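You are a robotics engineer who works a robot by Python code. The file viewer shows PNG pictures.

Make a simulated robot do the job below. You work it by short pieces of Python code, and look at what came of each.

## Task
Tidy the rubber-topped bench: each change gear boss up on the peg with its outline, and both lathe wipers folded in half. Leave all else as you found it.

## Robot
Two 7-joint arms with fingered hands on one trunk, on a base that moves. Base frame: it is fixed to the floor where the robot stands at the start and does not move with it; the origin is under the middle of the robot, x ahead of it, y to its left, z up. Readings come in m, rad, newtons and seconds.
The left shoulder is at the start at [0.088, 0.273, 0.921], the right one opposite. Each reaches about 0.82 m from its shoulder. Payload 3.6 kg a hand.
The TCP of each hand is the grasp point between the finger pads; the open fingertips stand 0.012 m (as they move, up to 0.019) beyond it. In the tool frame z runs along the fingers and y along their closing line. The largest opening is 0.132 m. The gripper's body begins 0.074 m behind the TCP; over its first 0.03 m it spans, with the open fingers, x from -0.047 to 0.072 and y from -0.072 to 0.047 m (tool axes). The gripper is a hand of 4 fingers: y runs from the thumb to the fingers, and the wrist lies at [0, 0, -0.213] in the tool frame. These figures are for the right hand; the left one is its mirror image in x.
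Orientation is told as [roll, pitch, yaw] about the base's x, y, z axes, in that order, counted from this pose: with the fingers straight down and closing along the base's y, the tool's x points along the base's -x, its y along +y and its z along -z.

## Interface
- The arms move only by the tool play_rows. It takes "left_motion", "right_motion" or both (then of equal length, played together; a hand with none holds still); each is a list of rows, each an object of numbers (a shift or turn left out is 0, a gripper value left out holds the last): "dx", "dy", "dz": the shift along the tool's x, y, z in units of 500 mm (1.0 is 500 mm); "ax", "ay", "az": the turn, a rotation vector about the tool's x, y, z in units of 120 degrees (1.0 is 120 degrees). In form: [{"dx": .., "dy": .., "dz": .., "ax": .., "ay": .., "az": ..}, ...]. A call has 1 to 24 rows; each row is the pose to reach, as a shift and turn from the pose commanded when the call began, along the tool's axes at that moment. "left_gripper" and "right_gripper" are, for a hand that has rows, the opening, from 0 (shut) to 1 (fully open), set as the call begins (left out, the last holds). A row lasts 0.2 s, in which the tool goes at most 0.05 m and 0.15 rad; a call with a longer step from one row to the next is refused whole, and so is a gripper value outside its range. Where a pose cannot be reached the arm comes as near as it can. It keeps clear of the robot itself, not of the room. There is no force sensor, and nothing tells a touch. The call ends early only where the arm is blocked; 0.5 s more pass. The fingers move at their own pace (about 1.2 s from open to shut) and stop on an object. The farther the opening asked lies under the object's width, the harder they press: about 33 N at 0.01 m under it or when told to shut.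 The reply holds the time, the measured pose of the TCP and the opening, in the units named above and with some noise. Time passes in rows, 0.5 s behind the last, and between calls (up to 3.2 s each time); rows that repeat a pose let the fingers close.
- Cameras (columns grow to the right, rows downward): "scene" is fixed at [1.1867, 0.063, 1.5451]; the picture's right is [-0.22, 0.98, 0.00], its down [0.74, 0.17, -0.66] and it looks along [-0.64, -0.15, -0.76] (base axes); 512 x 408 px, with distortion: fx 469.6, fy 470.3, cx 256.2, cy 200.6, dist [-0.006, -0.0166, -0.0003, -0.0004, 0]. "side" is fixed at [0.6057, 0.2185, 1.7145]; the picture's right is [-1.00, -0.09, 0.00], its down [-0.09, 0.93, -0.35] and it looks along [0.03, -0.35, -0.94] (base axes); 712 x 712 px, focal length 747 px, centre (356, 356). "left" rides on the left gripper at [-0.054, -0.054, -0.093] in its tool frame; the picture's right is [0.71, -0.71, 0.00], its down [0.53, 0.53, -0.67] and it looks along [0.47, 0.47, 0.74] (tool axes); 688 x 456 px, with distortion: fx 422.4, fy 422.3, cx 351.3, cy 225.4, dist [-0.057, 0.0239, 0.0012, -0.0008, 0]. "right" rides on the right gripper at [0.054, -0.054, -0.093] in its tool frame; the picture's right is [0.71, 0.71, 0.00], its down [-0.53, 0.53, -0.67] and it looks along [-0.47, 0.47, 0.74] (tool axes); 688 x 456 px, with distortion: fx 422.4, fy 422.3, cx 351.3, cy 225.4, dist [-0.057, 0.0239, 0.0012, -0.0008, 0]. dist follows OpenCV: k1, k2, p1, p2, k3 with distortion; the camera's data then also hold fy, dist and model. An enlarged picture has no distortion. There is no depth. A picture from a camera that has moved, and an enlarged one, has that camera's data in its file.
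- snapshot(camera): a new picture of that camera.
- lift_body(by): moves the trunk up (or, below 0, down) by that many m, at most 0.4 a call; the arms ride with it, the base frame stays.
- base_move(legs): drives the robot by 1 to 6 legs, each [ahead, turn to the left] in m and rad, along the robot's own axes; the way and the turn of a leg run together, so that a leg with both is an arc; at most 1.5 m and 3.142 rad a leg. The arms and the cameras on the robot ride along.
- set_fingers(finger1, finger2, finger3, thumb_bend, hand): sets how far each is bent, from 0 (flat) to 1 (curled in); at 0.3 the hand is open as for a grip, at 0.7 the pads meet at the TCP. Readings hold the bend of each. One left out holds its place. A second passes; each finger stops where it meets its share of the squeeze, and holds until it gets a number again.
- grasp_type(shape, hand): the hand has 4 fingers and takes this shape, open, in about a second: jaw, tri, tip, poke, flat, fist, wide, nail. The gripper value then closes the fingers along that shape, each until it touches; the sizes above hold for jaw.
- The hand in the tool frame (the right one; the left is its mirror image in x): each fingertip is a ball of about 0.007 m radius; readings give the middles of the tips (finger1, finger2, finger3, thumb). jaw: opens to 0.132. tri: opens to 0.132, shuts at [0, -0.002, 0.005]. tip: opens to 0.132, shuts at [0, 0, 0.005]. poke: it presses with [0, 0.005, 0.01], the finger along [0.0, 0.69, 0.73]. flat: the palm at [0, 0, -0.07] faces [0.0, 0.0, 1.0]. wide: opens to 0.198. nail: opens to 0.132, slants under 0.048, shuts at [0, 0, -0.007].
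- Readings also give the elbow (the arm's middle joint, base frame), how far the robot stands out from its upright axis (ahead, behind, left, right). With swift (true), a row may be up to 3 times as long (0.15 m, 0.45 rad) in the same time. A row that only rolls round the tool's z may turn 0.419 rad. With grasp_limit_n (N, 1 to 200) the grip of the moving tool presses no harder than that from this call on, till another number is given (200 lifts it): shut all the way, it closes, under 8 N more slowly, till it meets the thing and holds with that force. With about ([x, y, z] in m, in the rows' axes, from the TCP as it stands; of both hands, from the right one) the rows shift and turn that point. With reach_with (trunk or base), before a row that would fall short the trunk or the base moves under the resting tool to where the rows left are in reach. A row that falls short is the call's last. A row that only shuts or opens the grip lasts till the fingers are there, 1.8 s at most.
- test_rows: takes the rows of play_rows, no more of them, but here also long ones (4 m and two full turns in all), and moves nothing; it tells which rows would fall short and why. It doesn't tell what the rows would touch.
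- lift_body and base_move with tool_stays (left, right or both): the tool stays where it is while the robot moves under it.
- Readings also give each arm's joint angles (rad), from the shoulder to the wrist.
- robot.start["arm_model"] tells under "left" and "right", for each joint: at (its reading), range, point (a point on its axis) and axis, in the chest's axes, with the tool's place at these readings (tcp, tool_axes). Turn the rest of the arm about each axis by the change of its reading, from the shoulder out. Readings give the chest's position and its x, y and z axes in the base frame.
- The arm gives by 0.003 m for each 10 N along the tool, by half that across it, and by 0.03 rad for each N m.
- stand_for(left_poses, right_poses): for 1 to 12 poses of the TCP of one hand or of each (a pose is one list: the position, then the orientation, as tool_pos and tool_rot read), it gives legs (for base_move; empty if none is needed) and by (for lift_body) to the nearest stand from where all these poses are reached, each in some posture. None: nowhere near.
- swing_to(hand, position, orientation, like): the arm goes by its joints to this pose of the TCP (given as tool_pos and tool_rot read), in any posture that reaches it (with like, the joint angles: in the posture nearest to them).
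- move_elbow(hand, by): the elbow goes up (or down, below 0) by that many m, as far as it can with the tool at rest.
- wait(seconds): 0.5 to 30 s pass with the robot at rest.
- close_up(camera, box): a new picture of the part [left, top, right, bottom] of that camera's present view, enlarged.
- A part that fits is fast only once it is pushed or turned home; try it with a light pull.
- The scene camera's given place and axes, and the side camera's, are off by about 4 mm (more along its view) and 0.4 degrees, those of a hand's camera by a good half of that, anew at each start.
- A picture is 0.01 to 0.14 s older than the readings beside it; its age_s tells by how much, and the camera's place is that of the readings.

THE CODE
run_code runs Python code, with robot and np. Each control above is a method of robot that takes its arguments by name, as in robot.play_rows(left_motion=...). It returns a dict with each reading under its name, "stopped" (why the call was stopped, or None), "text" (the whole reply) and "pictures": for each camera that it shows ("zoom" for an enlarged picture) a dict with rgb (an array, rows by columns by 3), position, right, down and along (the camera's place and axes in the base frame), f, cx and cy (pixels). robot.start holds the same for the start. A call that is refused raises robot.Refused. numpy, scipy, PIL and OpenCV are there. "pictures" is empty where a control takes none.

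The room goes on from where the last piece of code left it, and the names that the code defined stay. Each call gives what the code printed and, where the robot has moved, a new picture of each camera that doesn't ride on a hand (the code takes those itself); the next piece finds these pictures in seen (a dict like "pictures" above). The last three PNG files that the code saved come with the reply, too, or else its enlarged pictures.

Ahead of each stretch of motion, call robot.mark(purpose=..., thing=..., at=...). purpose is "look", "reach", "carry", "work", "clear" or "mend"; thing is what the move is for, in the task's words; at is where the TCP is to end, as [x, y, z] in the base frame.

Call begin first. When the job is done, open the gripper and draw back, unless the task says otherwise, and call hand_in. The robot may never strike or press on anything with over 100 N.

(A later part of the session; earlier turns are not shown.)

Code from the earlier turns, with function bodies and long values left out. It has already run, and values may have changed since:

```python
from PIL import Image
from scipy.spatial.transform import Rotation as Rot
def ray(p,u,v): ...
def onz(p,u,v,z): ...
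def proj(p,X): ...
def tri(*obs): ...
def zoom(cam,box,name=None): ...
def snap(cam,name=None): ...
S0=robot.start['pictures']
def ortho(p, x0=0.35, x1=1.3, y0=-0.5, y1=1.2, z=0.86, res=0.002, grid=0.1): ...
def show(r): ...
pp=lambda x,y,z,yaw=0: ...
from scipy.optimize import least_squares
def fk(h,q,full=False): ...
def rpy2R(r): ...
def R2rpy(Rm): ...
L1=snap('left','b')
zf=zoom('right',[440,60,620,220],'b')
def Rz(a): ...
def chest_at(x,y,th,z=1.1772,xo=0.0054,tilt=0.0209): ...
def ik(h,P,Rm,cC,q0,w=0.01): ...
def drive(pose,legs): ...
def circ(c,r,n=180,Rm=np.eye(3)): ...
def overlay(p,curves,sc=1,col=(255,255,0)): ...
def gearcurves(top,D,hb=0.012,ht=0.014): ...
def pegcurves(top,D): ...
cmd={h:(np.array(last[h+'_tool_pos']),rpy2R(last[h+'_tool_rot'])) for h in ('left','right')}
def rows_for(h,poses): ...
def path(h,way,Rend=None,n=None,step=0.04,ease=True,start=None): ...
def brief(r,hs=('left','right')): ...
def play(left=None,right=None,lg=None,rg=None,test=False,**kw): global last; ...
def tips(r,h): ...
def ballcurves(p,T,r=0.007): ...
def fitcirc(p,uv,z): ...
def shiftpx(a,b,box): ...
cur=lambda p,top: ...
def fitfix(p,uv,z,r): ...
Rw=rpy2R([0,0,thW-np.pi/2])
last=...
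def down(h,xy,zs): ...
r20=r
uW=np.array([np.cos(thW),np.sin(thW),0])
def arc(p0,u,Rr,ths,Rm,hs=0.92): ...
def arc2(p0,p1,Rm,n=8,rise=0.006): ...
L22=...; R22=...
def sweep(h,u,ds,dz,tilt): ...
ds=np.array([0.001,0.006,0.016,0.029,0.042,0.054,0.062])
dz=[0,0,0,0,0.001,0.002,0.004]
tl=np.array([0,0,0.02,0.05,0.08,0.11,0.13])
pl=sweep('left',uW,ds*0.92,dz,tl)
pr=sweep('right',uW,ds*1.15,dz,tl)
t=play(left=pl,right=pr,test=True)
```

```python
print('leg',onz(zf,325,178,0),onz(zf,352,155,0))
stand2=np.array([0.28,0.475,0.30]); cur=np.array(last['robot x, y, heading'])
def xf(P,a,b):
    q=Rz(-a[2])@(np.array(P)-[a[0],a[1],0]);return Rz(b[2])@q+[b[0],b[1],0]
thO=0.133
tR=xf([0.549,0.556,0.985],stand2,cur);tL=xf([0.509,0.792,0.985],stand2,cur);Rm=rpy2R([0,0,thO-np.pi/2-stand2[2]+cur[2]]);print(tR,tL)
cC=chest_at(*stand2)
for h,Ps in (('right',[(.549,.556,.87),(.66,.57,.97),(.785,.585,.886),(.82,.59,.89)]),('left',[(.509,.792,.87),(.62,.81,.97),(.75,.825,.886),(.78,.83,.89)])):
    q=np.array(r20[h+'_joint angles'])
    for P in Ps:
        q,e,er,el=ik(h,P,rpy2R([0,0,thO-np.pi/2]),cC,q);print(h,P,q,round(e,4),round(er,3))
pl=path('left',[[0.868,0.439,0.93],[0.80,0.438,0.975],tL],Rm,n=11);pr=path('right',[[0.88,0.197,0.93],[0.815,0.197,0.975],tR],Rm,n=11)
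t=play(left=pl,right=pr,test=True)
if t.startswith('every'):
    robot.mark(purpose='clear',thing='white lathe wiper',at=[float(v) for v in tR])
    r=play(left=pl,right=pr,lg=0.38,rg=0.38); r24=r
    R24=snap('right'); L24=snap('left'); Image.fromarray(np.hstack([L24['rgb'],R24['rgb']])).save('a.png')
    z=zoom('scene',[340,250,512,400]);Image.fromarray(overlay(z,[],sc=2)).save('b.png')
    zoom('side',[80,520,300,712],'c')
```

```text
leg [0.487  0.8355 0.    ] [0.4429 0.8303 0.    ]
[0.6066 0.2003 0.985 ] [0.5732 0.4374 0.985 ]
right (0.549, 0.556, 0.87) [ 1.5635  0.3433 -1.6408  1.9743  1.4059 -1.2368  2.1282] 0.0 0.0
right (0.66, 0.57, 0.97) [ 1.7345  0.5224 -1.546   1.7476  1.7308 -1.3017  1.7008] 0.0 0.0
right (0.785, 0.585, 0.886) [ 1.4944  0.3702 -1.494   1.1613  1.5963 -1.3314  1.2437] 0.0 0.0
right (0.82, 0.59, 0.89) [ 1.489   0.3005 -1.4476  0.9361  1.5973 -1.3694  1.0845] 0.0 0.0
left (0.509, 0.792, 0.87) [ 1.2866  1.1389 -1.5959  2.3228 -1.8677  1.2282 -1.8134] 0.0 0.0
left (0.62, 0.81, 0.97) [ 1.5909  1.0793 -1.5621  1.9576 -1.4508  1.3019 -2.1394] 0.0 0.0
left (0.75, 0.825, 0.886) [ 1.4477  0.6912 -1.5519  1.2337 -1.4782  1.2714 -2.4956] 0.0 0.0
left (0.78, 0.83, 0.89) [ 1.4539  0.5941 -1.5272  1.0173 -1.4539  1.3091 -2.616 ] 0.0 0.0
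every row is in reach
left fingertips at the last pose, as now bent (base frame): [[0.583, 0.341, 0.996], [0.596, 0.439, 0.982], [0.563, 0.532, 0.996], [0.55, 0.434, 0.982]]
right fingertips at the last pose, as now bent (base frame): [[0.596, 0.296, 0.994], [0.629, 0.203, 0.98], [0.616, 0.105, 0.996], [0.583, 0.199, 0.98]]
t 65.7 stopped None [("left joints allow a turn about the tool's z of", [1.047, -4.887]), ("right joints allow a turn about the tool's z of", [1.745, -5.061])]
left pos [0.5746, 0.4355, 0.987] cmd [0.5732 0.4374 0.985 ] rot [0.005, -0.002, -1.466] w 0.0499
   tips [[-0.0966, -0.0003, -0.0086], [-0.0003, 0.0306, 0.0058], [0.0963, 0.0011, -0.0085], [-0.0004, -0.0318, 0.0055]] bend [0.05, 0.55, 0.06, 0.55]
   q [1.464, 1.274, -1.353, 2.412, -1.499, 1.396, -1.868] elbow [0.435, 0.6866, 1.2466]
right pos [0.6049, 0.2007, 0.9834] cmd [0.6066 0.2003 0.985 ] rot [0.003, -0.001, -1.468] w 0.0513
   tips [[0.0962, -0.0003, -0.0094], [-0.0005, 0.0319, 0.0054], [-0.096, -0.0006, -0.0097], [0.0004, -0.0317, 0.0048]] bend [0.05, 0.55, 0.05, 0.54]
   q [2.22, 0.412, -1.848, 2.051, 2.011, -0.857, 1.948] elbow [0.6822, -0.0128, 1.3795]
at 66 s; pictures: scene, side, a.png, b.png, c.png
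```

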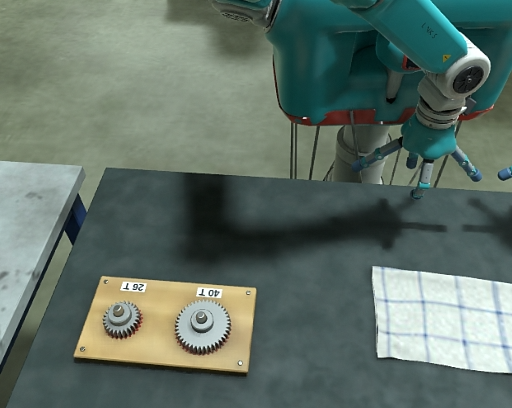

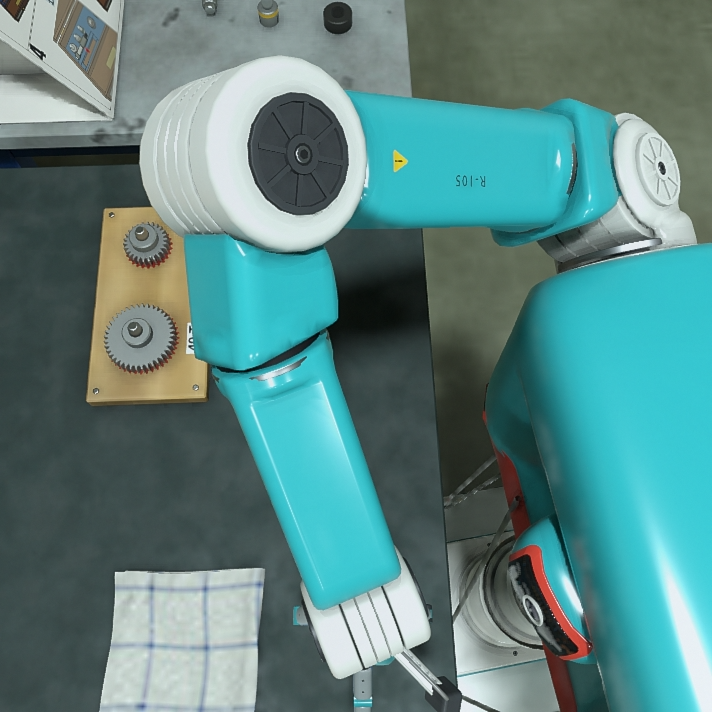

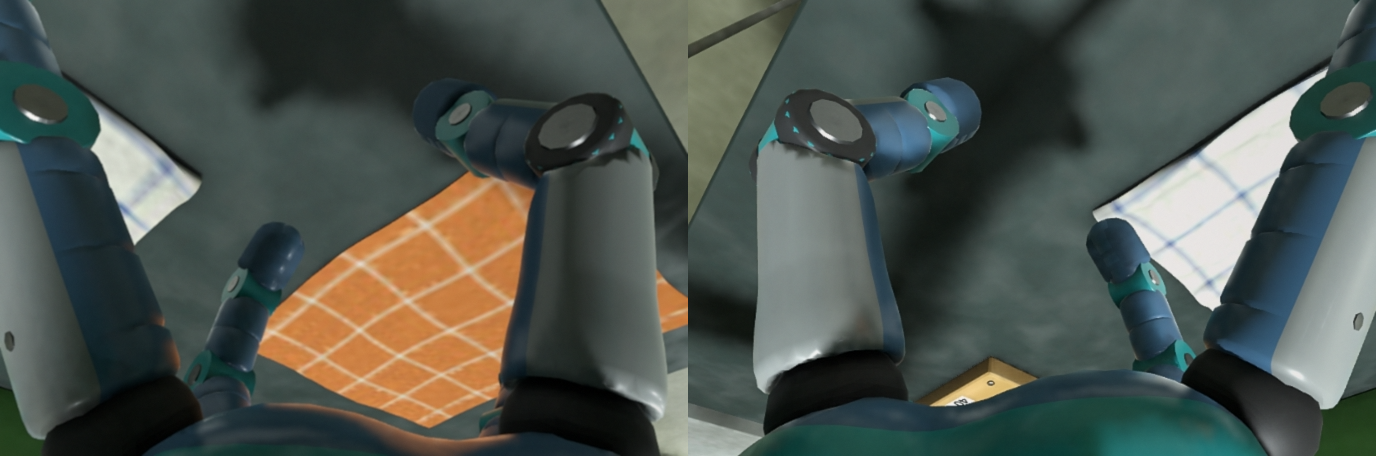

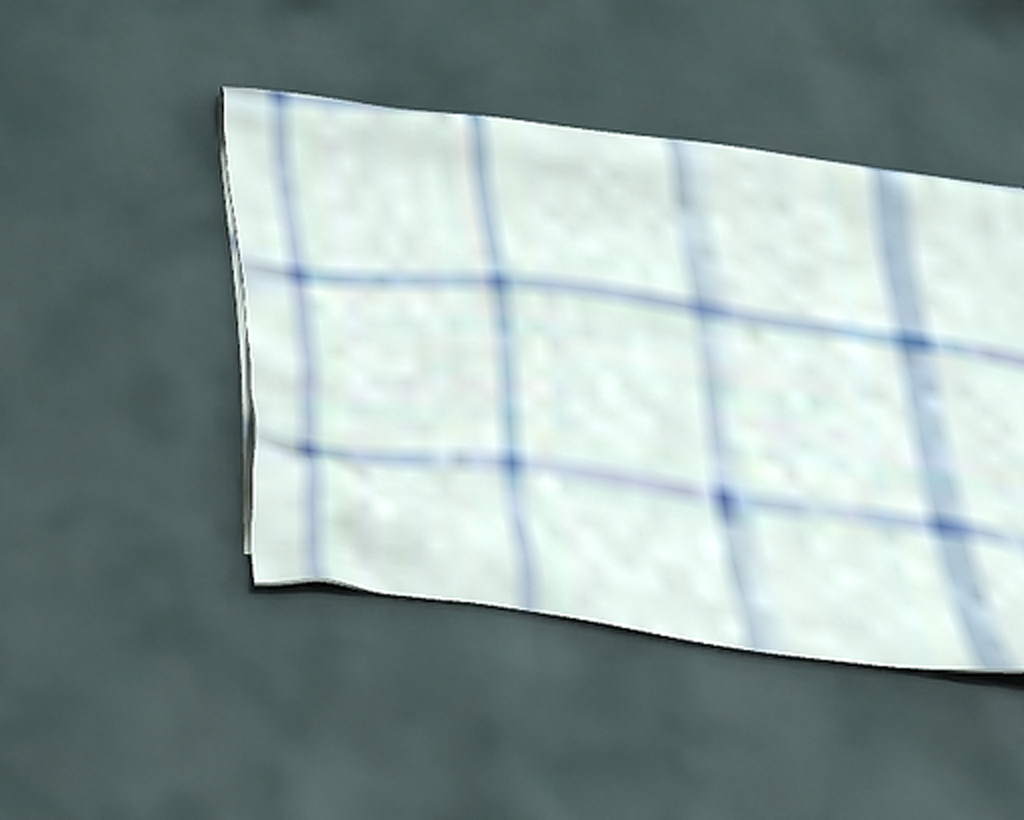

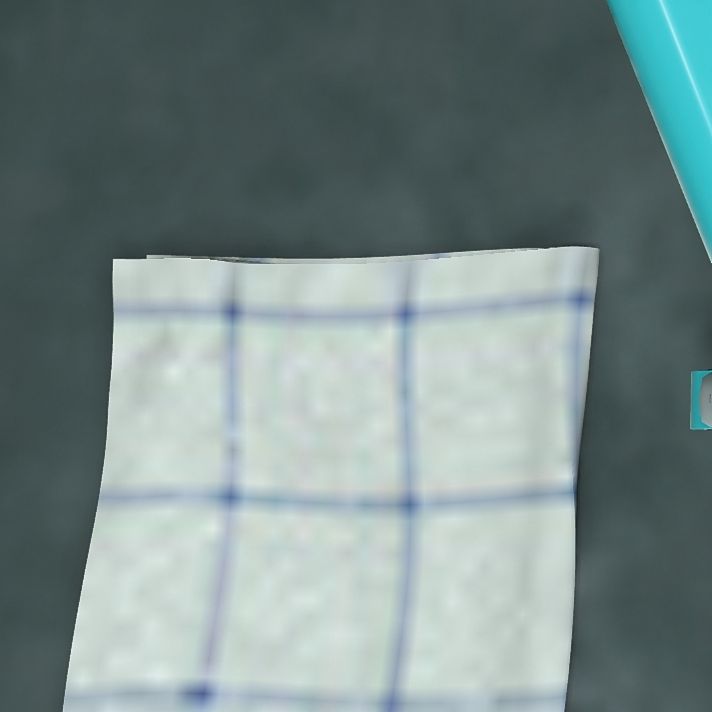

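```python
from scipy.optimize import minimize
def trace(p,legs,n=25):
    out=[np.array(p)]
    for l,a in legs:
        p0=out[-1];out+= [drive(p0,[[l*k/n,a*k/n]]) for k in range(1,n+1)]
    return np.array(out)
edge=lambda T:((0.585-T[:,0])*np.cos(0.128)+(-0.39-T[:,1])*np.sin(0.128))
def legclear(T):
    d=[]
    for x,y,th in T:
        dd=[]
        for L_ in ((0.443,0.83),(0.487,0.835),(0.437,0.875)):
            q=Rz(-th)[:2,:2]@(np.array(L_)-[x,y]);dd.append(np.linalg.norm(np.maximum(np.abs(q)-[0.255,0.23],0)))
        d.append(min(dd))
    return np.array(d)
def cost(v):
    legs=v.reshape(-1,2);T=trace(cur,legs,10)
    e=edge(T);need=0.18+0.045*np.sin(np.clip(T[:,2]-0.3,0,1.57))
    return np.abs(legs[:,0]).sum()+0.25*np.abs(legs[:,1]).sum()+3000*np.sum((T[-1]-stand2)**2*[1,1,.1])+300*np.sum(np.maximum(need-e,0)**2)+300*np.sum(np.maximum(0.05-legclear(T),0)**2)
best=None
for v0 in ([-0.13,0.6,0.25,0.9,0.2,-1.4],[-0.13,1.2,0.25,0.2,0.2,-1.4],[-0.1,1.4,0.3,0,0.15,-1.4]):
    s=minimize(cost,v0,method='Nelder-Mead',options=dict(maxiter=3000,xatol=1e-4,fatol=1e-6));print(s.fun,s.x)
    if best is None or s.fun<best.fun:best=s
legs2=best.x.reshape(-1,2);T=trace(cur,legs2);print(T[::5],edge(T)[::5],legclear(T).min())
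```

```text
1.201045367997268 [-0.0816  1.404   0.3727 -0.      0.0511 -1.3757]
1.278946396855184 [-0.1079  1.2175  0.3833  0.2565  0.0567 -1.4455]
1.2122779542730513 [-0.096   1.3748  0.3845  0.0026  0.0483 -1.3492]
[[0.3354 0.1269 0.272 ]
 [0.3205 0.1204 0.5528]
 [0.308  0.11   0.8336]
 [0.2988 0.0965 1.1144]
 [0.2938 0.0811 1.3952]
 [0.2932 0.0648 1.676 ]
 [0.2854 0.1389 1.676 ]
 [0.2776 0.2131 1.676 ]
 [0.2697 0.2872 1.676 ]
 [0.2619 0.3613 1.676 ]
 [0.2541 0.4355 1.676 ]
 [0.2544 0.4457 1.4009]
 [0.2575 0.4554 1.1257]
 [0.2631 0.4639 0.8506]
 [0.2708 0.4706 0.5755]
 [0.28   0.4749 0.3003]] [0.1816 0.1972 0.2109 0.2217 0.2287 0.2314 0.2297 0.228  0.2263 0.2246
 0.2229 0.2212 0.2169 0.2103 0.2018 0.1921] 0.05039373647180634
at 66 s; pictures: none, as the robot has not moved
```

```python
robot.mark(purpose='reach',thing='orange lathe wiper, near corners',at=[0.549,0.556,0.985])
r=robot.base_move(legs=[[-0.085,1.404],[0.37,0.0]]); last=r; print(r['stopped'],r['robot x, y, heading'])
R25=snap('right','a')
p1=np.array(r['robot x, y, heading'])
s=least_squares(lambda v:(drive(p1,[v])-stand2)*[1,1,1],[0.05,-1.38]).x;T=trace(p1,[s]);print(s,T[-1],edge(T).min(),legclear(T).min())
if r['stopped'] is None and legclear(T).min()>0.035 and edge(T).min()>0.178 and np.linalg.norm(T[-1]-stand2)<0.025:
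    r=robot.base_move(legs=[[float(s[0]),float(s[1])]]); last=r; r26=r; print(r['stopped'],r['robot x, y, heading'])
    for h in ('left','right'): cmd[h]=(xf(cmd[h][0],cur,r['robot x, y, heading']),Rz(r['robot x, y, heading'][2]-cur[2])@cmd[h][1])
    brief(r)
    R26=snap('right'); L26=snap('left'); Image.fromarray(np.hstack([L26['rgb'],R26['rgb']])).save('b.png')
```

```text
None [0.2939, 0.4431, 1.693]
[ 0.0209 -1.3927] [0.3043 0.4593 0.3003] 0.16994923448513594 0.05418191586623526
at 72 s; pictures: scene, side, a.png
```

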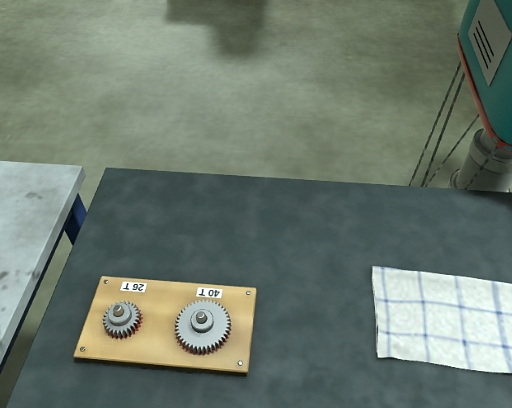

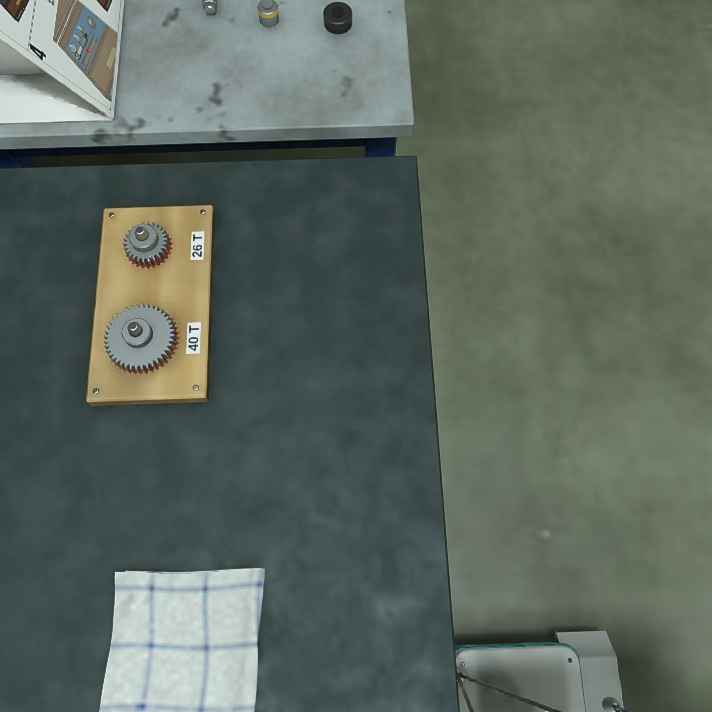

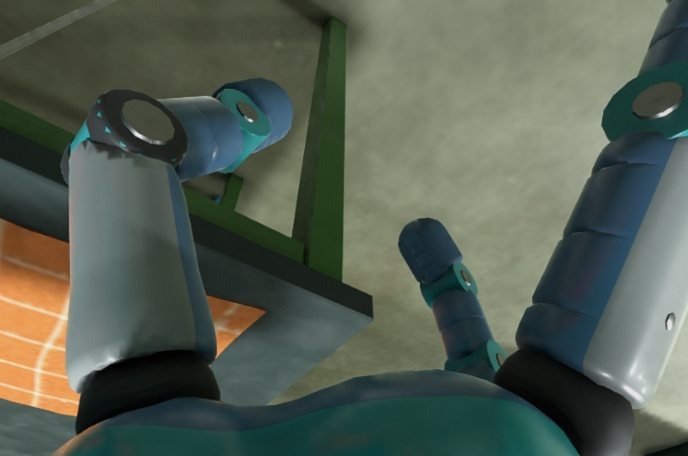

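```python
def plane(p,a,b,pose=None):
    o,d1=ray(p,*a);_,d2=ray(p,*b);n=np.cross(d1,d2);n/=np.linalg.norm(n)
    if pose is not None: o=Rz(-pose[2])@(o-[pose[0],pose[1],0]);n=Rz(-pose[2])@n
    return n,n@o
def lineat(pls,z):
    A=np.array([n[:2] for n,d in pls]);b=np.array([d-n[2]*z for n,d in pls]);x=np.linalg.lstsq(A,b,rcond=None)[0];return x,np.linalg.norm(x),A@x-b
st0=[0.0011,-0.0016,0.001]
fr=[plane(S0['scene'],(272,22),(264,177),st0),plane(S0['side'],(618,455),(712,409),st0),plane(S0['scene'],(293,122),(293,178),cur)]
fl=[plane(S0['scene'],(391,38),(353,181),st0),plane(L1,(516,80),(574,166),st0)]
for z in (0.12,0.7,0.77,0.83): print(z,lineat(fr,z),lineat(fl,z))
print('leg',onz(R25,328,17,0),onz(R25,347,24,0),'corner',onz(R25,373,318,0.859))
# apron
o,d=ray(R25,306,245);print([o+d*(x-o[0])/d[0] for x in (0.45,0.46,0.47)])
o,d=ray(R25,373,295);print([o+d*(x-o[0])/d[0] for x in (0.42,0.425)])
zoom('scene',[380,30,512,200],'a')
```

```text
0.12 (array([ 0.1624, -0.145 ]), np.float64(0.21766618717696856), array([-0.0056, -0.0026,  0.0033])) (array([-0.3136,  0.17  ]), np.float64(0.35669279292266537), array([-0.,  0.]))
0.7 (array([ 0.0589, -0.1617]), np.float64(0.17212141619744625), array([ 0.0066,  0.003 , -0.0039])) (array([-0.1525,  0.1698]), np.float64(0.22823262990254495), array([0., 0.]))
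0.77 (array([ 0.0464, -0.1638]), np.float64(0.1702047395749598), array([ 0.0081,  0.0037, -0.0048])) (array([-0.133 ,  0.1698]), np.float64(0.2157139284902002), array([-0.,  0.]))
0.83 (array([ 0.0357, -0.1655]), np.float64(0.16929878129515077), array([ 0.0093,  0.0043, -0.0055])) (array([-0.1164,  0.1698]), np.float64(0.205841413982433), array([-0.,  0.]))
leg [0.4555 0.827  0.    ] [0.4367 0.8716 0.    ] corner [0.4114 0.8861 0.859 ]
[array([0.45  , 0.8333, 0.7751]), array([0.46  , 0.8401, 0.7631]), array([0.47  , 0.8469, 0.7512])]
[array([0.42  , 0.8966, 0.8228]), array([0.425 , 0.9018, 0.8171])]
at 72 s; pictures: a.png
```

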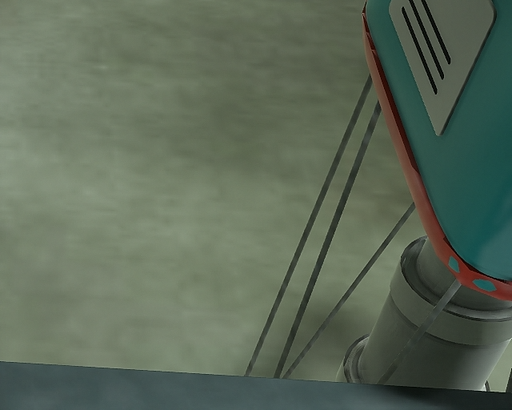

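```python
robot.mark(purpose='reach',thing='orange lathe wiper, near corners',at=[0.549,0.556,0.985])
r=robot.base_move(legs=[[0.022,-1.393]]); last=r; r26=r; print(r['stopped'],r['robot x, y, heading'])
p2=np.array(r['robot x, y, heading']);print(edge(p2[None]),legclear(p2[None]))
for h in ('left','right'): cmd[h]=(xf(cmd[h][0],cur,p2),Rz(p2[2]-cur[2])@cmd[h][1])
brief(r)
R26=snap('right'); L26=snap('left'); Image.fromarray(np.hstack([L26['rgb'],R26['rgb']])).save('a.png')
Image.fromarray(np.hstack([ortho(L26,0.42,0.92,0.6,0.95,0.860,0.0007,0.02),ortho(R26,0.42,0.92,0.3,0.65,0.857,0.0007,0.02)])).save('b.png')
```

```text
None [0.2827, 0.5083, 0.315]
[0.1852] [0.0262]
t 76.5 stopped None []
left pos [0.5113, 0.8268, 0.9882] cmd [0.5069 0.8287 0.985 ] rot [0.002, 0.004, -1.423] w 0.0499
   tips [[-0.0966, -0.0003, -0.0086], [-0.0003, 0.0306, 0.0058], [0.0963, 0.0011, -0.0085], [-0.0004, -0.0318, 0.0055]] bend [0.05, 0.55, 0.06, 0.55]
   q [1.466, 1.267, -1.353, 2.407, -1.494, 1.407, -1.864] elbow [0.363, 1.0713, 1.2472]
right pos [0.5519, 0.5925, 0.9856] cmd [0.5505 0.5933 0.985 ] rot [0.003, 0.0, -1.424] w 0.0513
   tips [[0.0962, -0.0003, -0.0094], [-0.0005, 0.0319, 0.0054], [-0.096, -0.0006, -0.0097], [0.0004, -0.0317, 0.0048]] bend [0.05, 0.55, 0.05, 0.54]
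   q [2.218, 0.414, -1.848, 2.051, 2.011, -0.857, 1.944] elbow [0.6404, 0.3817, 1.3762]
at 77 s; pictures: scene, side, a.png, b.png
```

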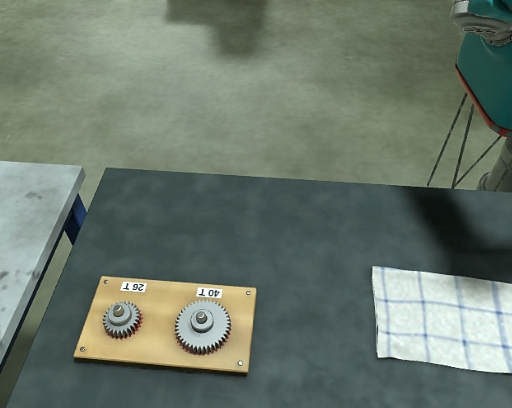

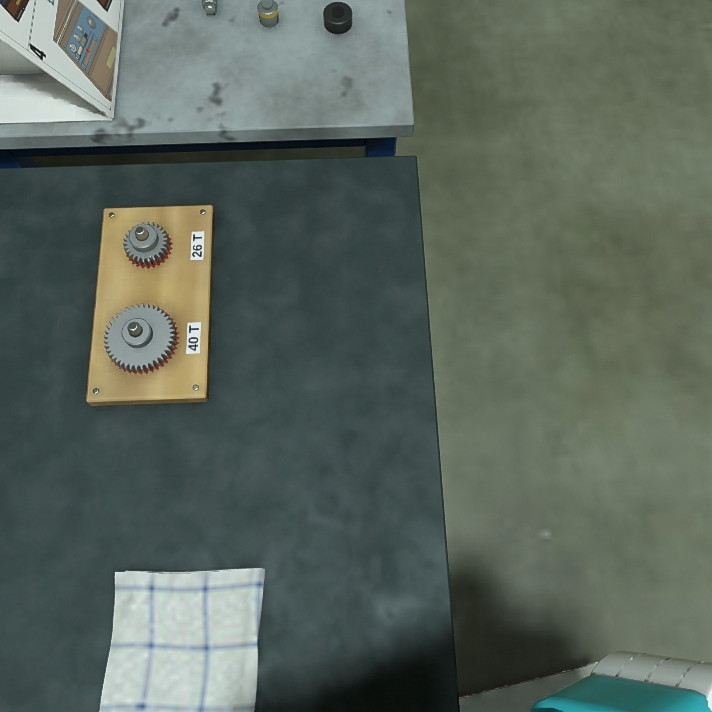

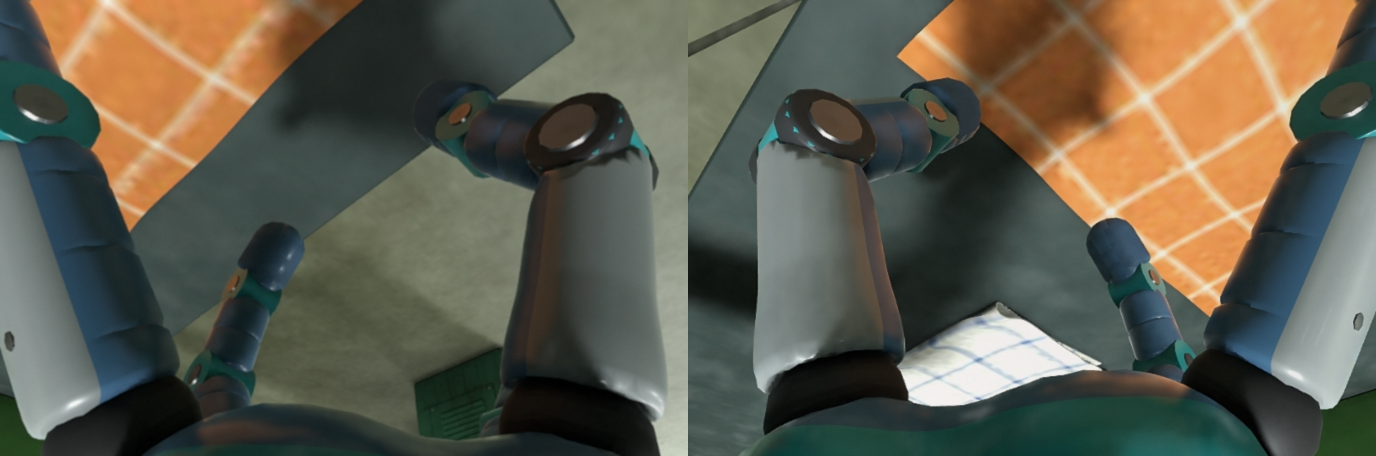

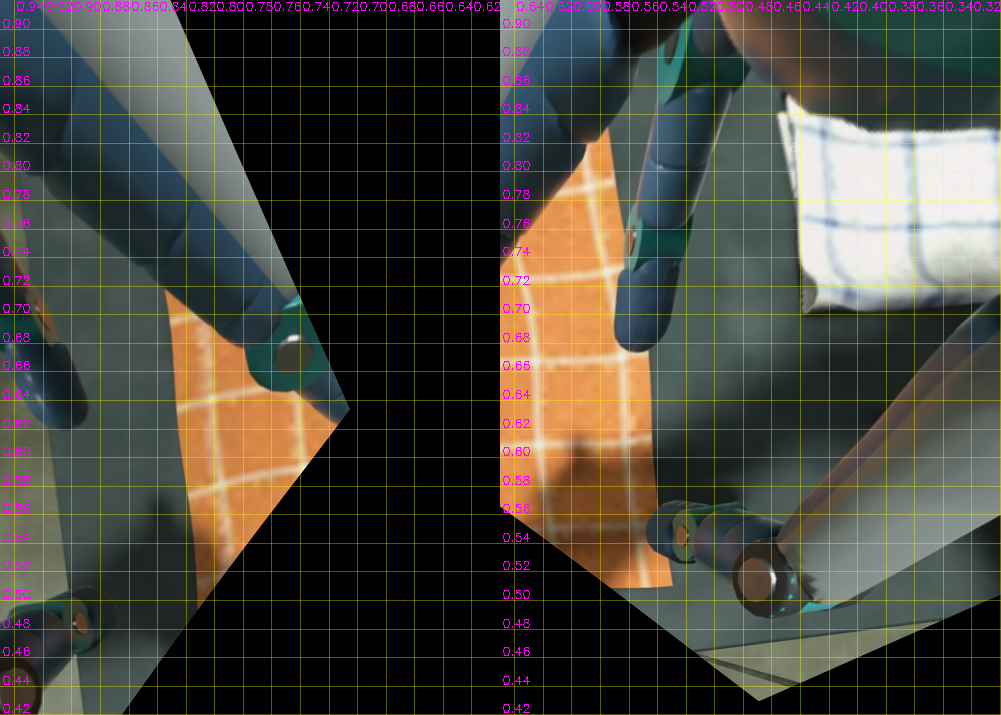

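```python
zw=zoom('right',[210,280,430,410],'c')
Ro=rpy2R([0,0,thO-np.pi/2]);uO=np.array([np.cos(thO),np.sin(thO),0])
pl=path('left',[[0.509,0.797,0.925],[0.510,0.7935,0.876]],Ro,n=6);pr=path('right',[[0.546,0.561,0.925],[0.5455,0.5575,0.877]],Ro,n=6)
t=play(left=pl,right=pr,test=True)
if t.startswith('every'):
    robot.mark(purpose='reach',thing='orange lathe wiper, near corners',at=[0.5455,0.5575,0.869])
    r=play(left=pl,right=pr); r27=r
    R27=snap('right'); L27=snap('left')
    def foot(r,h): return [np.array([[t[0],t[1],0.859]]) for t in tips(r,h)[[1,3]]]
    Image.fromarray(np.hstack([overlay(L27,foot(r,'left')),overlay(R27,foot(r,'right'))])).save('a.png')
    Image.fromarray(np.hstack([ortho(L27,0.44,0.64,0.70,0.90,0.860,0.0004,0.02),ortho(R27,0.48,0.68,0.46,0.66,0.857,0.0004,0.02)])).save('b.png')
    print(tips(r,'left')[[1,3]],tips(r,'right')[[1,3]])
    Image.fromarray(zw['rgb']).save('c.png')
```

```text
every row is in reach
left fingertips at the last pose, as now bent (base frame): [[0.528, 0.697, 0.886], [0.546, 0.797, 0.872], [0.502, 0.888, 0.887], [0.483, 0.788, 0.872]]
right fingertips at the last pose, as now bent (base frame): [[0.535, 0.653, 0.885], [0.58, 0.562, 0.871], [0.561, 0.463, 0.886], [0.516, 0.554, 0.871]]
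t 78.2 stopped None [("left joints allow a turn about the tool's z of", [1.396, -4.887]), ("right joints allow a turn about the tool's z of", [0.698, -5.236])]
left pos [0.5152, 0.7937, 0.8768] cmd [0.51   0.7935 0.876 ] rot [0.002, 0.002, -1.432] w 0.0499
   tips [[-0.0966, -0.0003, -0.0086], [-0.0003, 0.0306, 0.0058], [0.0963, 0.0011, -0.0085], [-0.0004, -0.0318, 0.0055]] bend [0.05, 0.55, 0.06, 0.55]
   q [1.267, 1.023, -1.508, 2.337, -1.862, 1.33, -1.709] elbow [0.4126, 1.0523, 1.1695]
right pos [0.5466, 0.5573, 0.8778] cmd [0.5455 0.5575 0.877 ] rot [0.004, -0.003, -1.436] w 0.0513
   tips [[0.0962, -0.0003, -0.0094], [-0.0005, 0.0319, 0.0054], [-0.096, -0.0006, -0.0097], [0.0004, -0.0317, 0.0048]] bend [0.05, 0.55, 0.05, 0.54]
   q [2.114, 0.248, -2.089, 2.119, 1.63, -0.6, 2.262] elbow [0.6467, 0.426, 1.3271]
Traceback (most recent call last):
  File "code46", line 12, in <module>
    Image.fromarray(np.hstack([ortho(L27,0.44,0.64,0.70,0.90,0.860,0.0004,0.02),ortho(R27,0.48,0.68,0.46,0.66,0.857,0.0004,0.02)])).save('b.png')
                    ~~~~~~~~~^^^^^^^^^^^^^^^^^^^^^^^^^^^^^^^^^^^^^^^^^^^^^^^^^^^^^^^^^^^^^^^^^^^^^^^^^^^^^^^^^^^^^^^^^^^^^^^^^^^^^
ValueError: all the input array dimensions except for the concatenation axis must match exactly, but along dimension 0, the array at index 0 has size 500 and the array at index 1 has size 501
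at 78 s; pictures: scene, side, c.png, a.png
```

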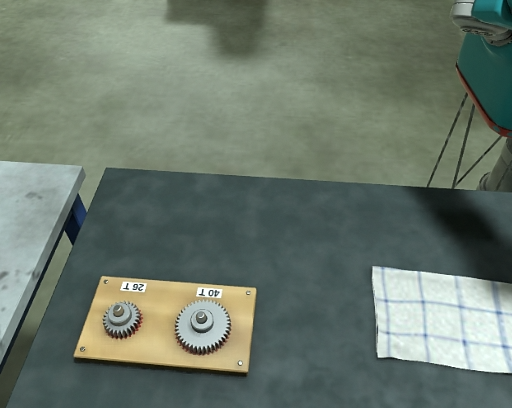

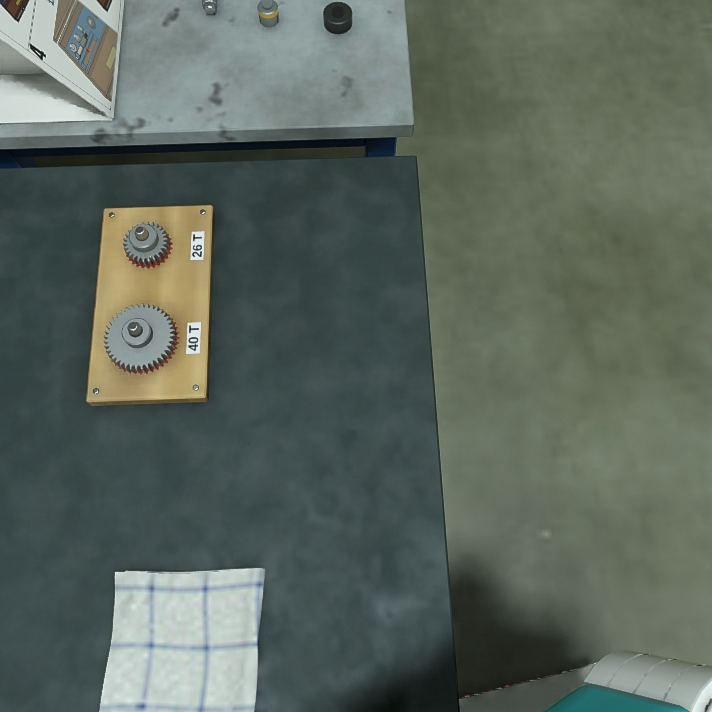

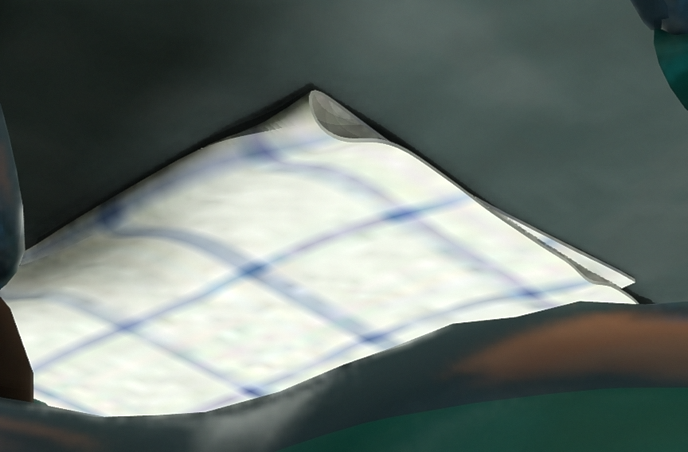

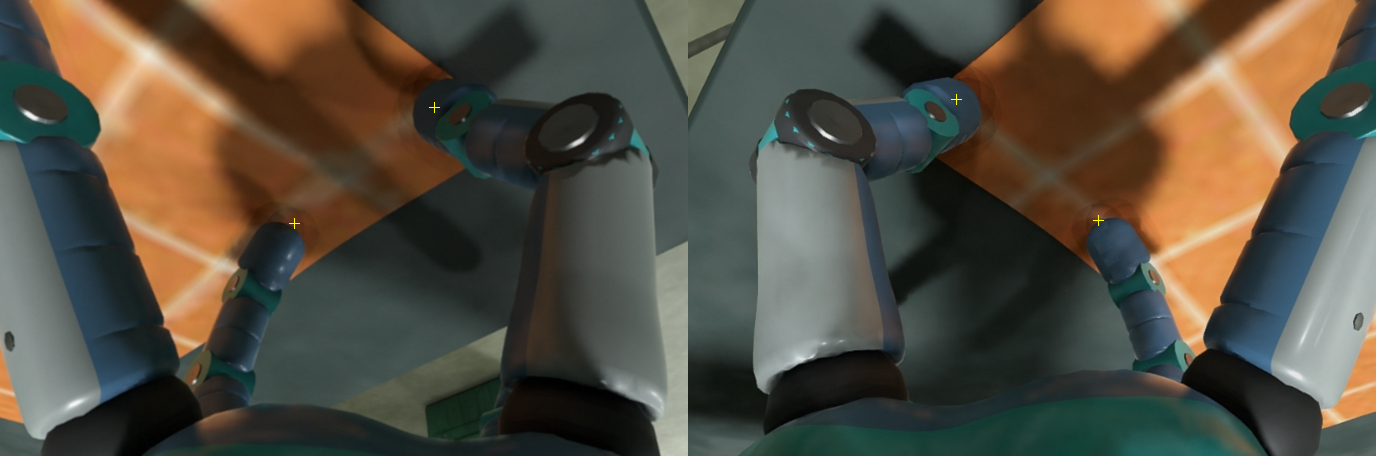

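```python
print('edge L',onz(L27,452,76,0.860),onz(L27,400,200,0.860),'edge R',onz(R27,955-688,76,0.857),onz(R27,1040-688,225,0.857));print(tips(r27,'left')[[1,3]],tips(r27,'right')[[1,3]])
robot.mark(purpose='reach',thing='orange lathe wiper, near corners',at=[0.5455,0.5575,0.8685])
r=play(left=[(np.array([0.509,0.7935,z]),Ro) for z in (0.871,0.868)],right=[(np.array([0.5455,0.5575,z]),Ro) for z in (0.8715,0.8685)])
robot.mark(purpose='work',thing='orange lathe wiper, pinch the near corners',at=[0.5455,0.5575,0.8685])
r=play(left=[cmd['left']],right=[cmd['right']],lg=0,rg=0); r28=r
R28=snap('right'); L28=snap('left'); Image.fromarray(np.hstack([L28['rgb'],R28['rgb']])).save('a.png')
```

```text
edge L [0.4753 0.7833 0.86  ] [0.5098 0.8109 0.86  ] edge R [0.5104 0.5572 0.857 ] [0.5693 0.5422 0.857 ]
[[0.5456 0.7976 0.8711]
 [0.4838 0.7889 0.8712]] [[0.5783 0.5611 0.8725]
 [0.5152 0.5534 0.8729]]
t 79.0 stopped None [("left joints allow a turn about the tool's z of", [1.396, -4.887]), ("right joints allow a turn about the tool's z of", [0.698, -5.236])]
left pos [0.5148, 0.7926, 0.873] cmd [0.509  0.7935 0.868 ] rot [0.001, 0.002, -1.435] w 0.0512
   tips [[-0.0966, -0.0003, -0.0086], [0.0001, 0.0314, 0.0048], [0.0963, 0.0011, -0.0085], [0.0002, -0.0305, 0.0055]] bend [0.05, 0.55, 0.06, 0.55]
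   q [1.257, 1.018, -1.513, 2.332, -1.876, 1.326, -1.709] elbow [0.4122, 1.052, 1.169]
right pos [0.5468, 0.5577, 0.8729] cmd [0.5455 0.5575 0.8685] rot [0.004, -0.001, -1.436] w 0.052
   tips [[0.095, -0.0012, -0.0078], [-0.0004, 0.0312, 0.0038], [-0.0948, 0.0002, -0.0078], [0.0004, -0.0317, 0.0048]] bend [0.07, 0.56, 0.07, 0.54]
   q [2.103, 0.237, -2.096, 2.11, 1.614, -0.595, 2.272] elbow [0.6484, 0.427, 1.3257]
t 79.9 stopped None [("left joints allow a turn about the tool's z of", [1.396, -4.887]), ("right joints allow a turn about the tool's z of", [0.698, -5.236])]
left pos [0.5151, 0.7928, 0.8734] cmd [0.509  0.7935 0.868 ] rot [0.006, 0.001, -1.433] w 0.0494
   tips [[-0.0966, -0.0003, -0.0086], [0.0005, 0.0304, 0.0056], [0.0963, 0.0011, -0.0085], [-0.0001, -0.0324, 0.0053]] bend [0.05, 0.56, 0.06, 0.54]
   q [1.258, 1.019, -1.511, 2.334, -1.88, 1.326, -1.709] elbow [0.4122, 1.052, 1.169]
right pos [0.5481, 0.5585, 0.8701] cmd [0.5455 0.5575 0.8685] rot [0.004, -0.003, -1.436] w 0.0185
   tips [[0.0919, 0.0003, -0.0056], [0.0003, 0.003, -0.0018], [-0.0939, 0.0008, -0.006], [0.0002, -0.0089, 0.0002]] bend [0.09, 0.74, 0.09, 0.64]
   q [2.098, 0.232, -2.101, 2.107, 1.606, -0.593, 2.278] elbow [0.6499, 0.4288, 1.322]
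at 80 s; pictures: scene, side, a.png
```

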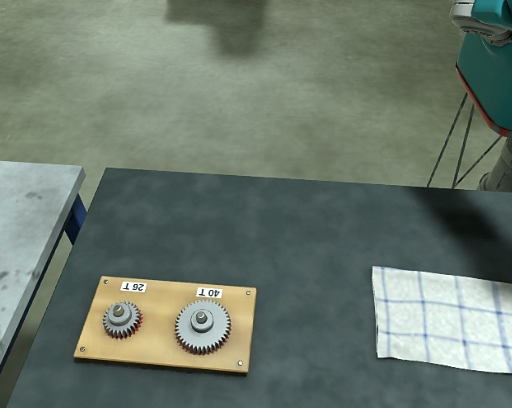

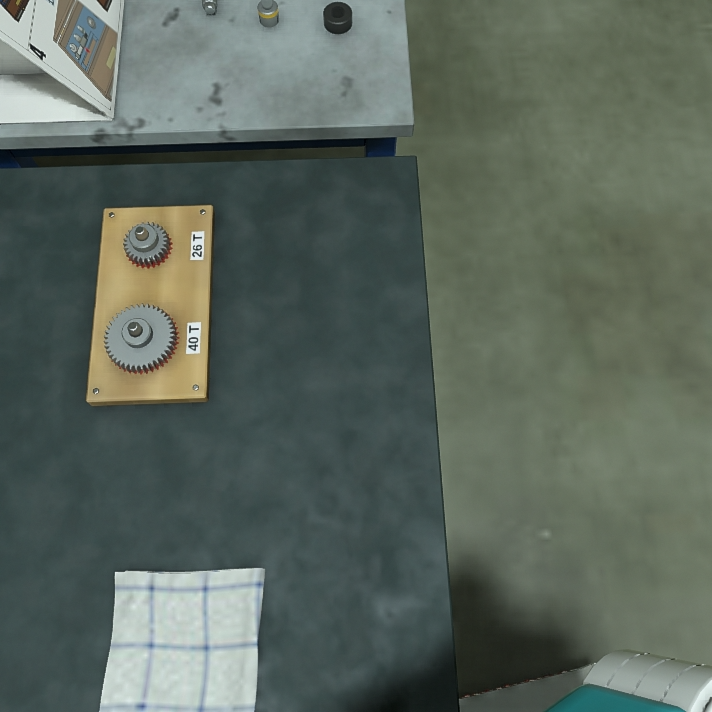

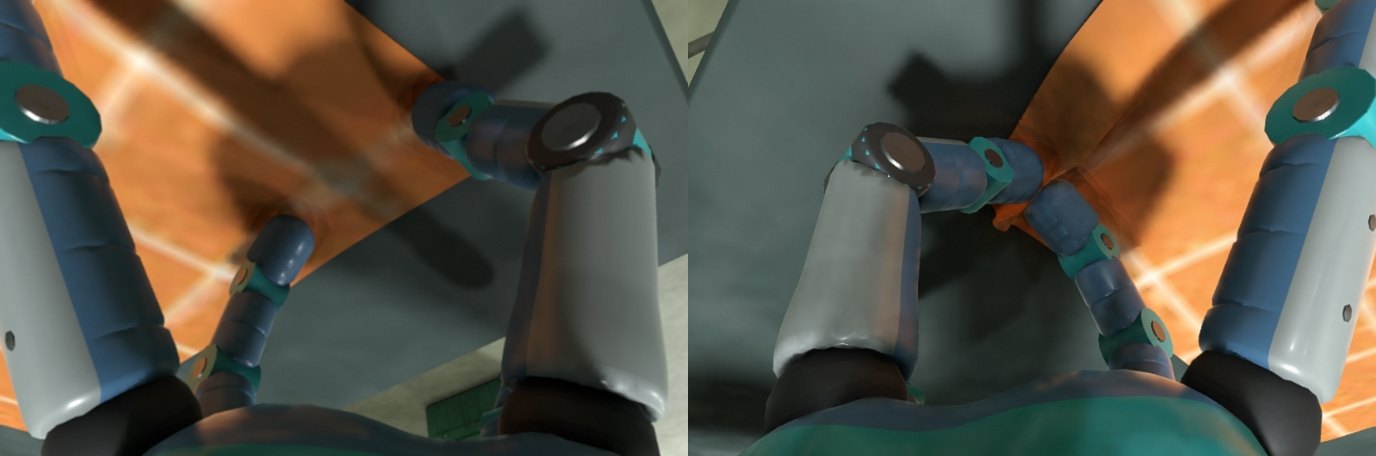

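```python
R29=snap('right'); L29=snap('left'); Image.fromarray(np.hstack([L29['rgb'],R29['rgb']])).save('a.png')
a=zoom('left',[230,60,500,260]);b=zoom('right',[220,80,490,280]);Image.fromarray(np.hstack([a['rgb'],b['rgb']])).save('b.png')
```

```text
at 81 s; pictures: a.png, b.png
```

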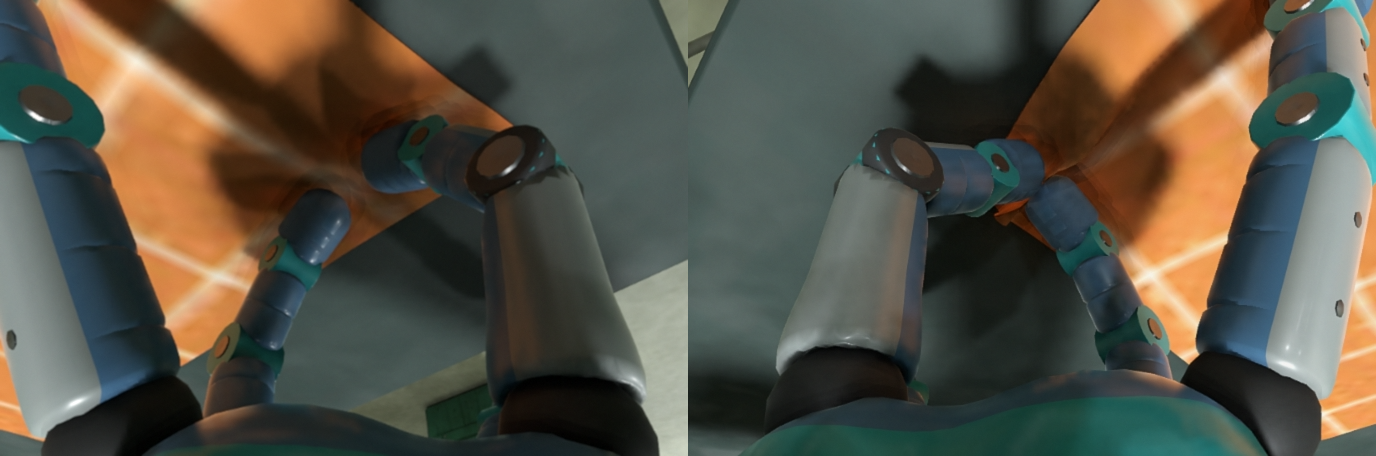

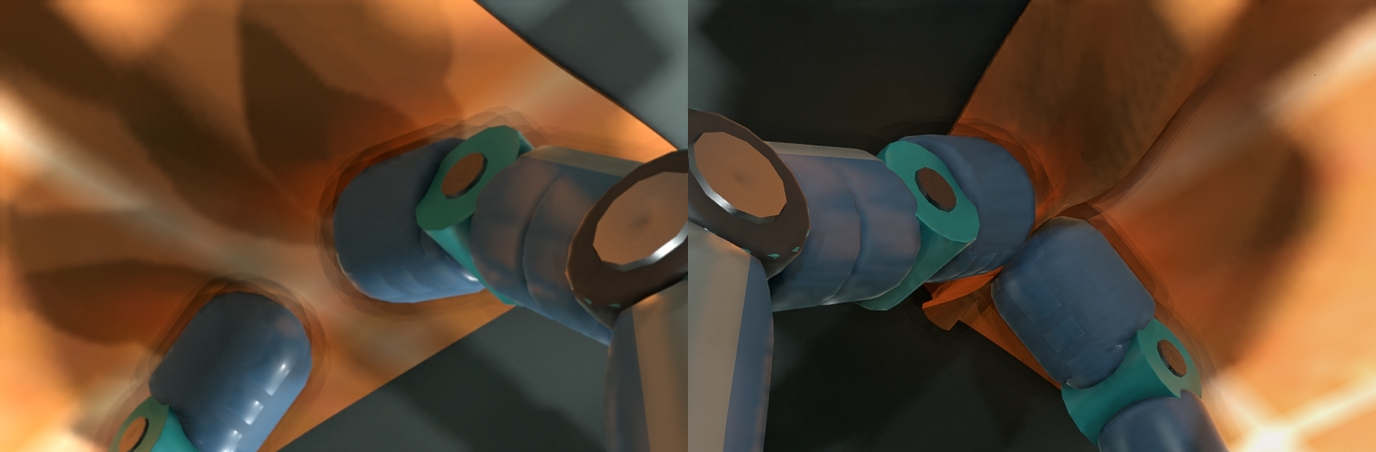

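```python
R29=snap('right'); L29=snap('left'); Image.fromarray(np.hstack([L29['rgb'],R29['rgb']])).save('a.png')
a=zoom('left',[230,60,500,260]);b=zoom('right',[220,80,490,280]);Image.fromarray(np.hstack([a['rgb'],b['rgb']])).save('b.png')
print(L29['position'],L28['position'],L27['position'],R29['position'],R28['position'],R27['position'])
print(robot.test_rows(left_motion=[{}],right_motion=[{}])['text'])
```

```text
[0.468  0.7309 0.9639] [0.4677 0.7314 0.9668] [0.4694 0.7306 0.9704] [0.487  0.6047 0.9648] [0.4869 0.6034 0.9625] [0.4869 0.6045 0.9714]
every row is in reach
left fingertips at the last pose, as now bent (base frame): [[0.527, 0.698, 0.877], [0.524, 0.794, 0.866], [0.501, 0.888, 0.879], [0.501, 0.791, 0.866]]
right fingertips at the last pose, as now bent (base frame): [[0.538, 0.636, 0.865], [0.551, 0.559, 0.868], [0.559, 0.476, 0.867], [0.54, 0.557, 0.866]]
at 81 s; pictures: scene, side, a.png, b.png
```

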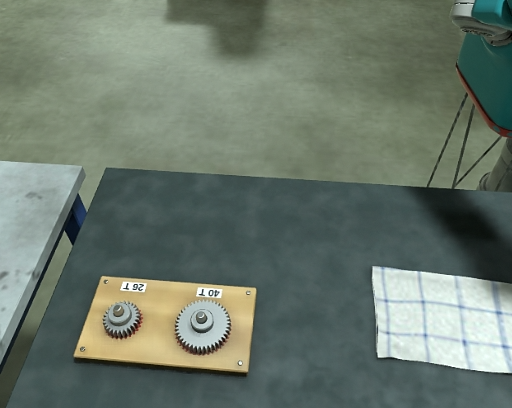

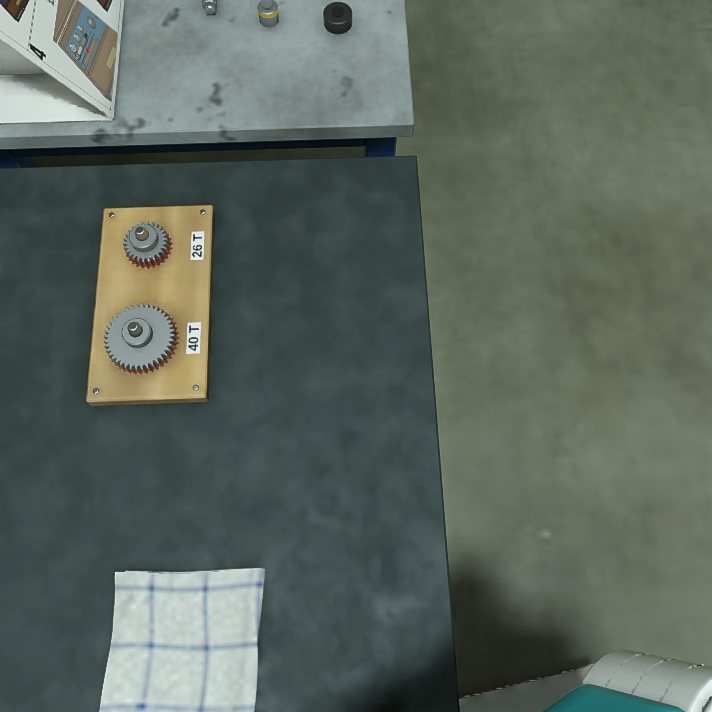

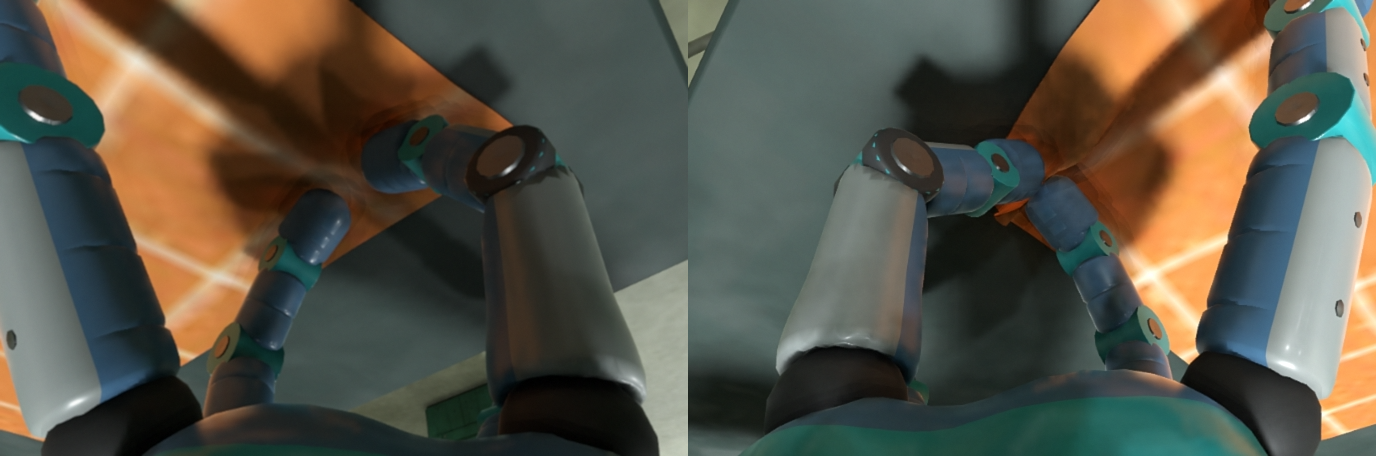

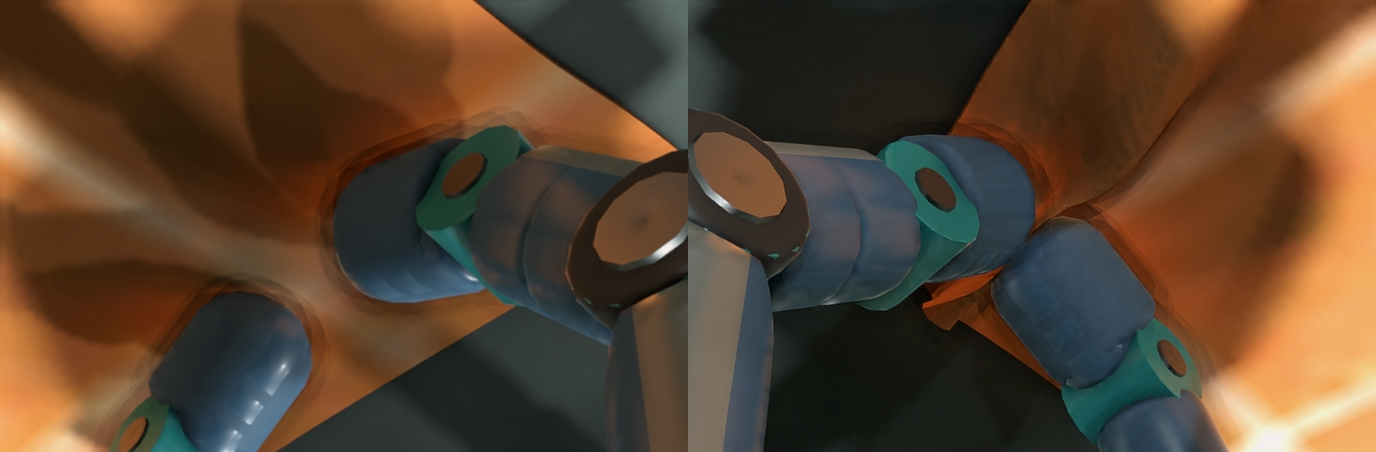

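```python
r=robot.wait(seconds=1.0); last=r; brief(r); r30=r
R30=snap('right'); L30=snap('left'); Image.fromarray(np.hstack([L30['rgb'],R30['rgb']])).save('a.png')
a=zoom('left',[230,60,500,260]);b=zoom('right',[220,80,490,280]);Image.fromarray(np.hstack([a['rgb'],b['rgb']])).save('b.png')
```

```text
t 81.7 stopped None []
left pos [0.517, 0.7925, 0.872] cmd [0.509  0.7935 0.868 ] rot [0.01, 0.0, -1.433] w 0.0
   tips [[-0.0908, -0.0003, -0.0051], [0.0004, 0.0019, 0.0045], [0.0926, 0.0001, -0.0072], [0.0004, -0.0026, 0.0029]] bend [0.1, 0.72, 0.09, 0.72]
   q [1.257, 1.018, -1.513, 2.328, -1.885, 1.325, -1.71] elbow [0.4109, 1.0525, 1.1649]
right pos [0.5465, 0.5578, 0.8694] cmd [0.5455 0.5575 0.8685] rot [0.003, 0.0, -1.434] w 0.0139
   tips [[0.0773, -0.0004, 0.0029], [0.0001, 0.0026, 0.0004], [-0.0764, 0.0, 0.0035], [0.0003, -0.0079, 0.0011]] bend [0.26, 0.73, 0.27, 0.66]
   q [2.1, 0.234, -2.1, 2.11, 1.604, -0.592, 2.279] elbow [0.6498, 0.4318, 1.3242]
at 82 s; pictures: scene, side, a.png, b.png
```

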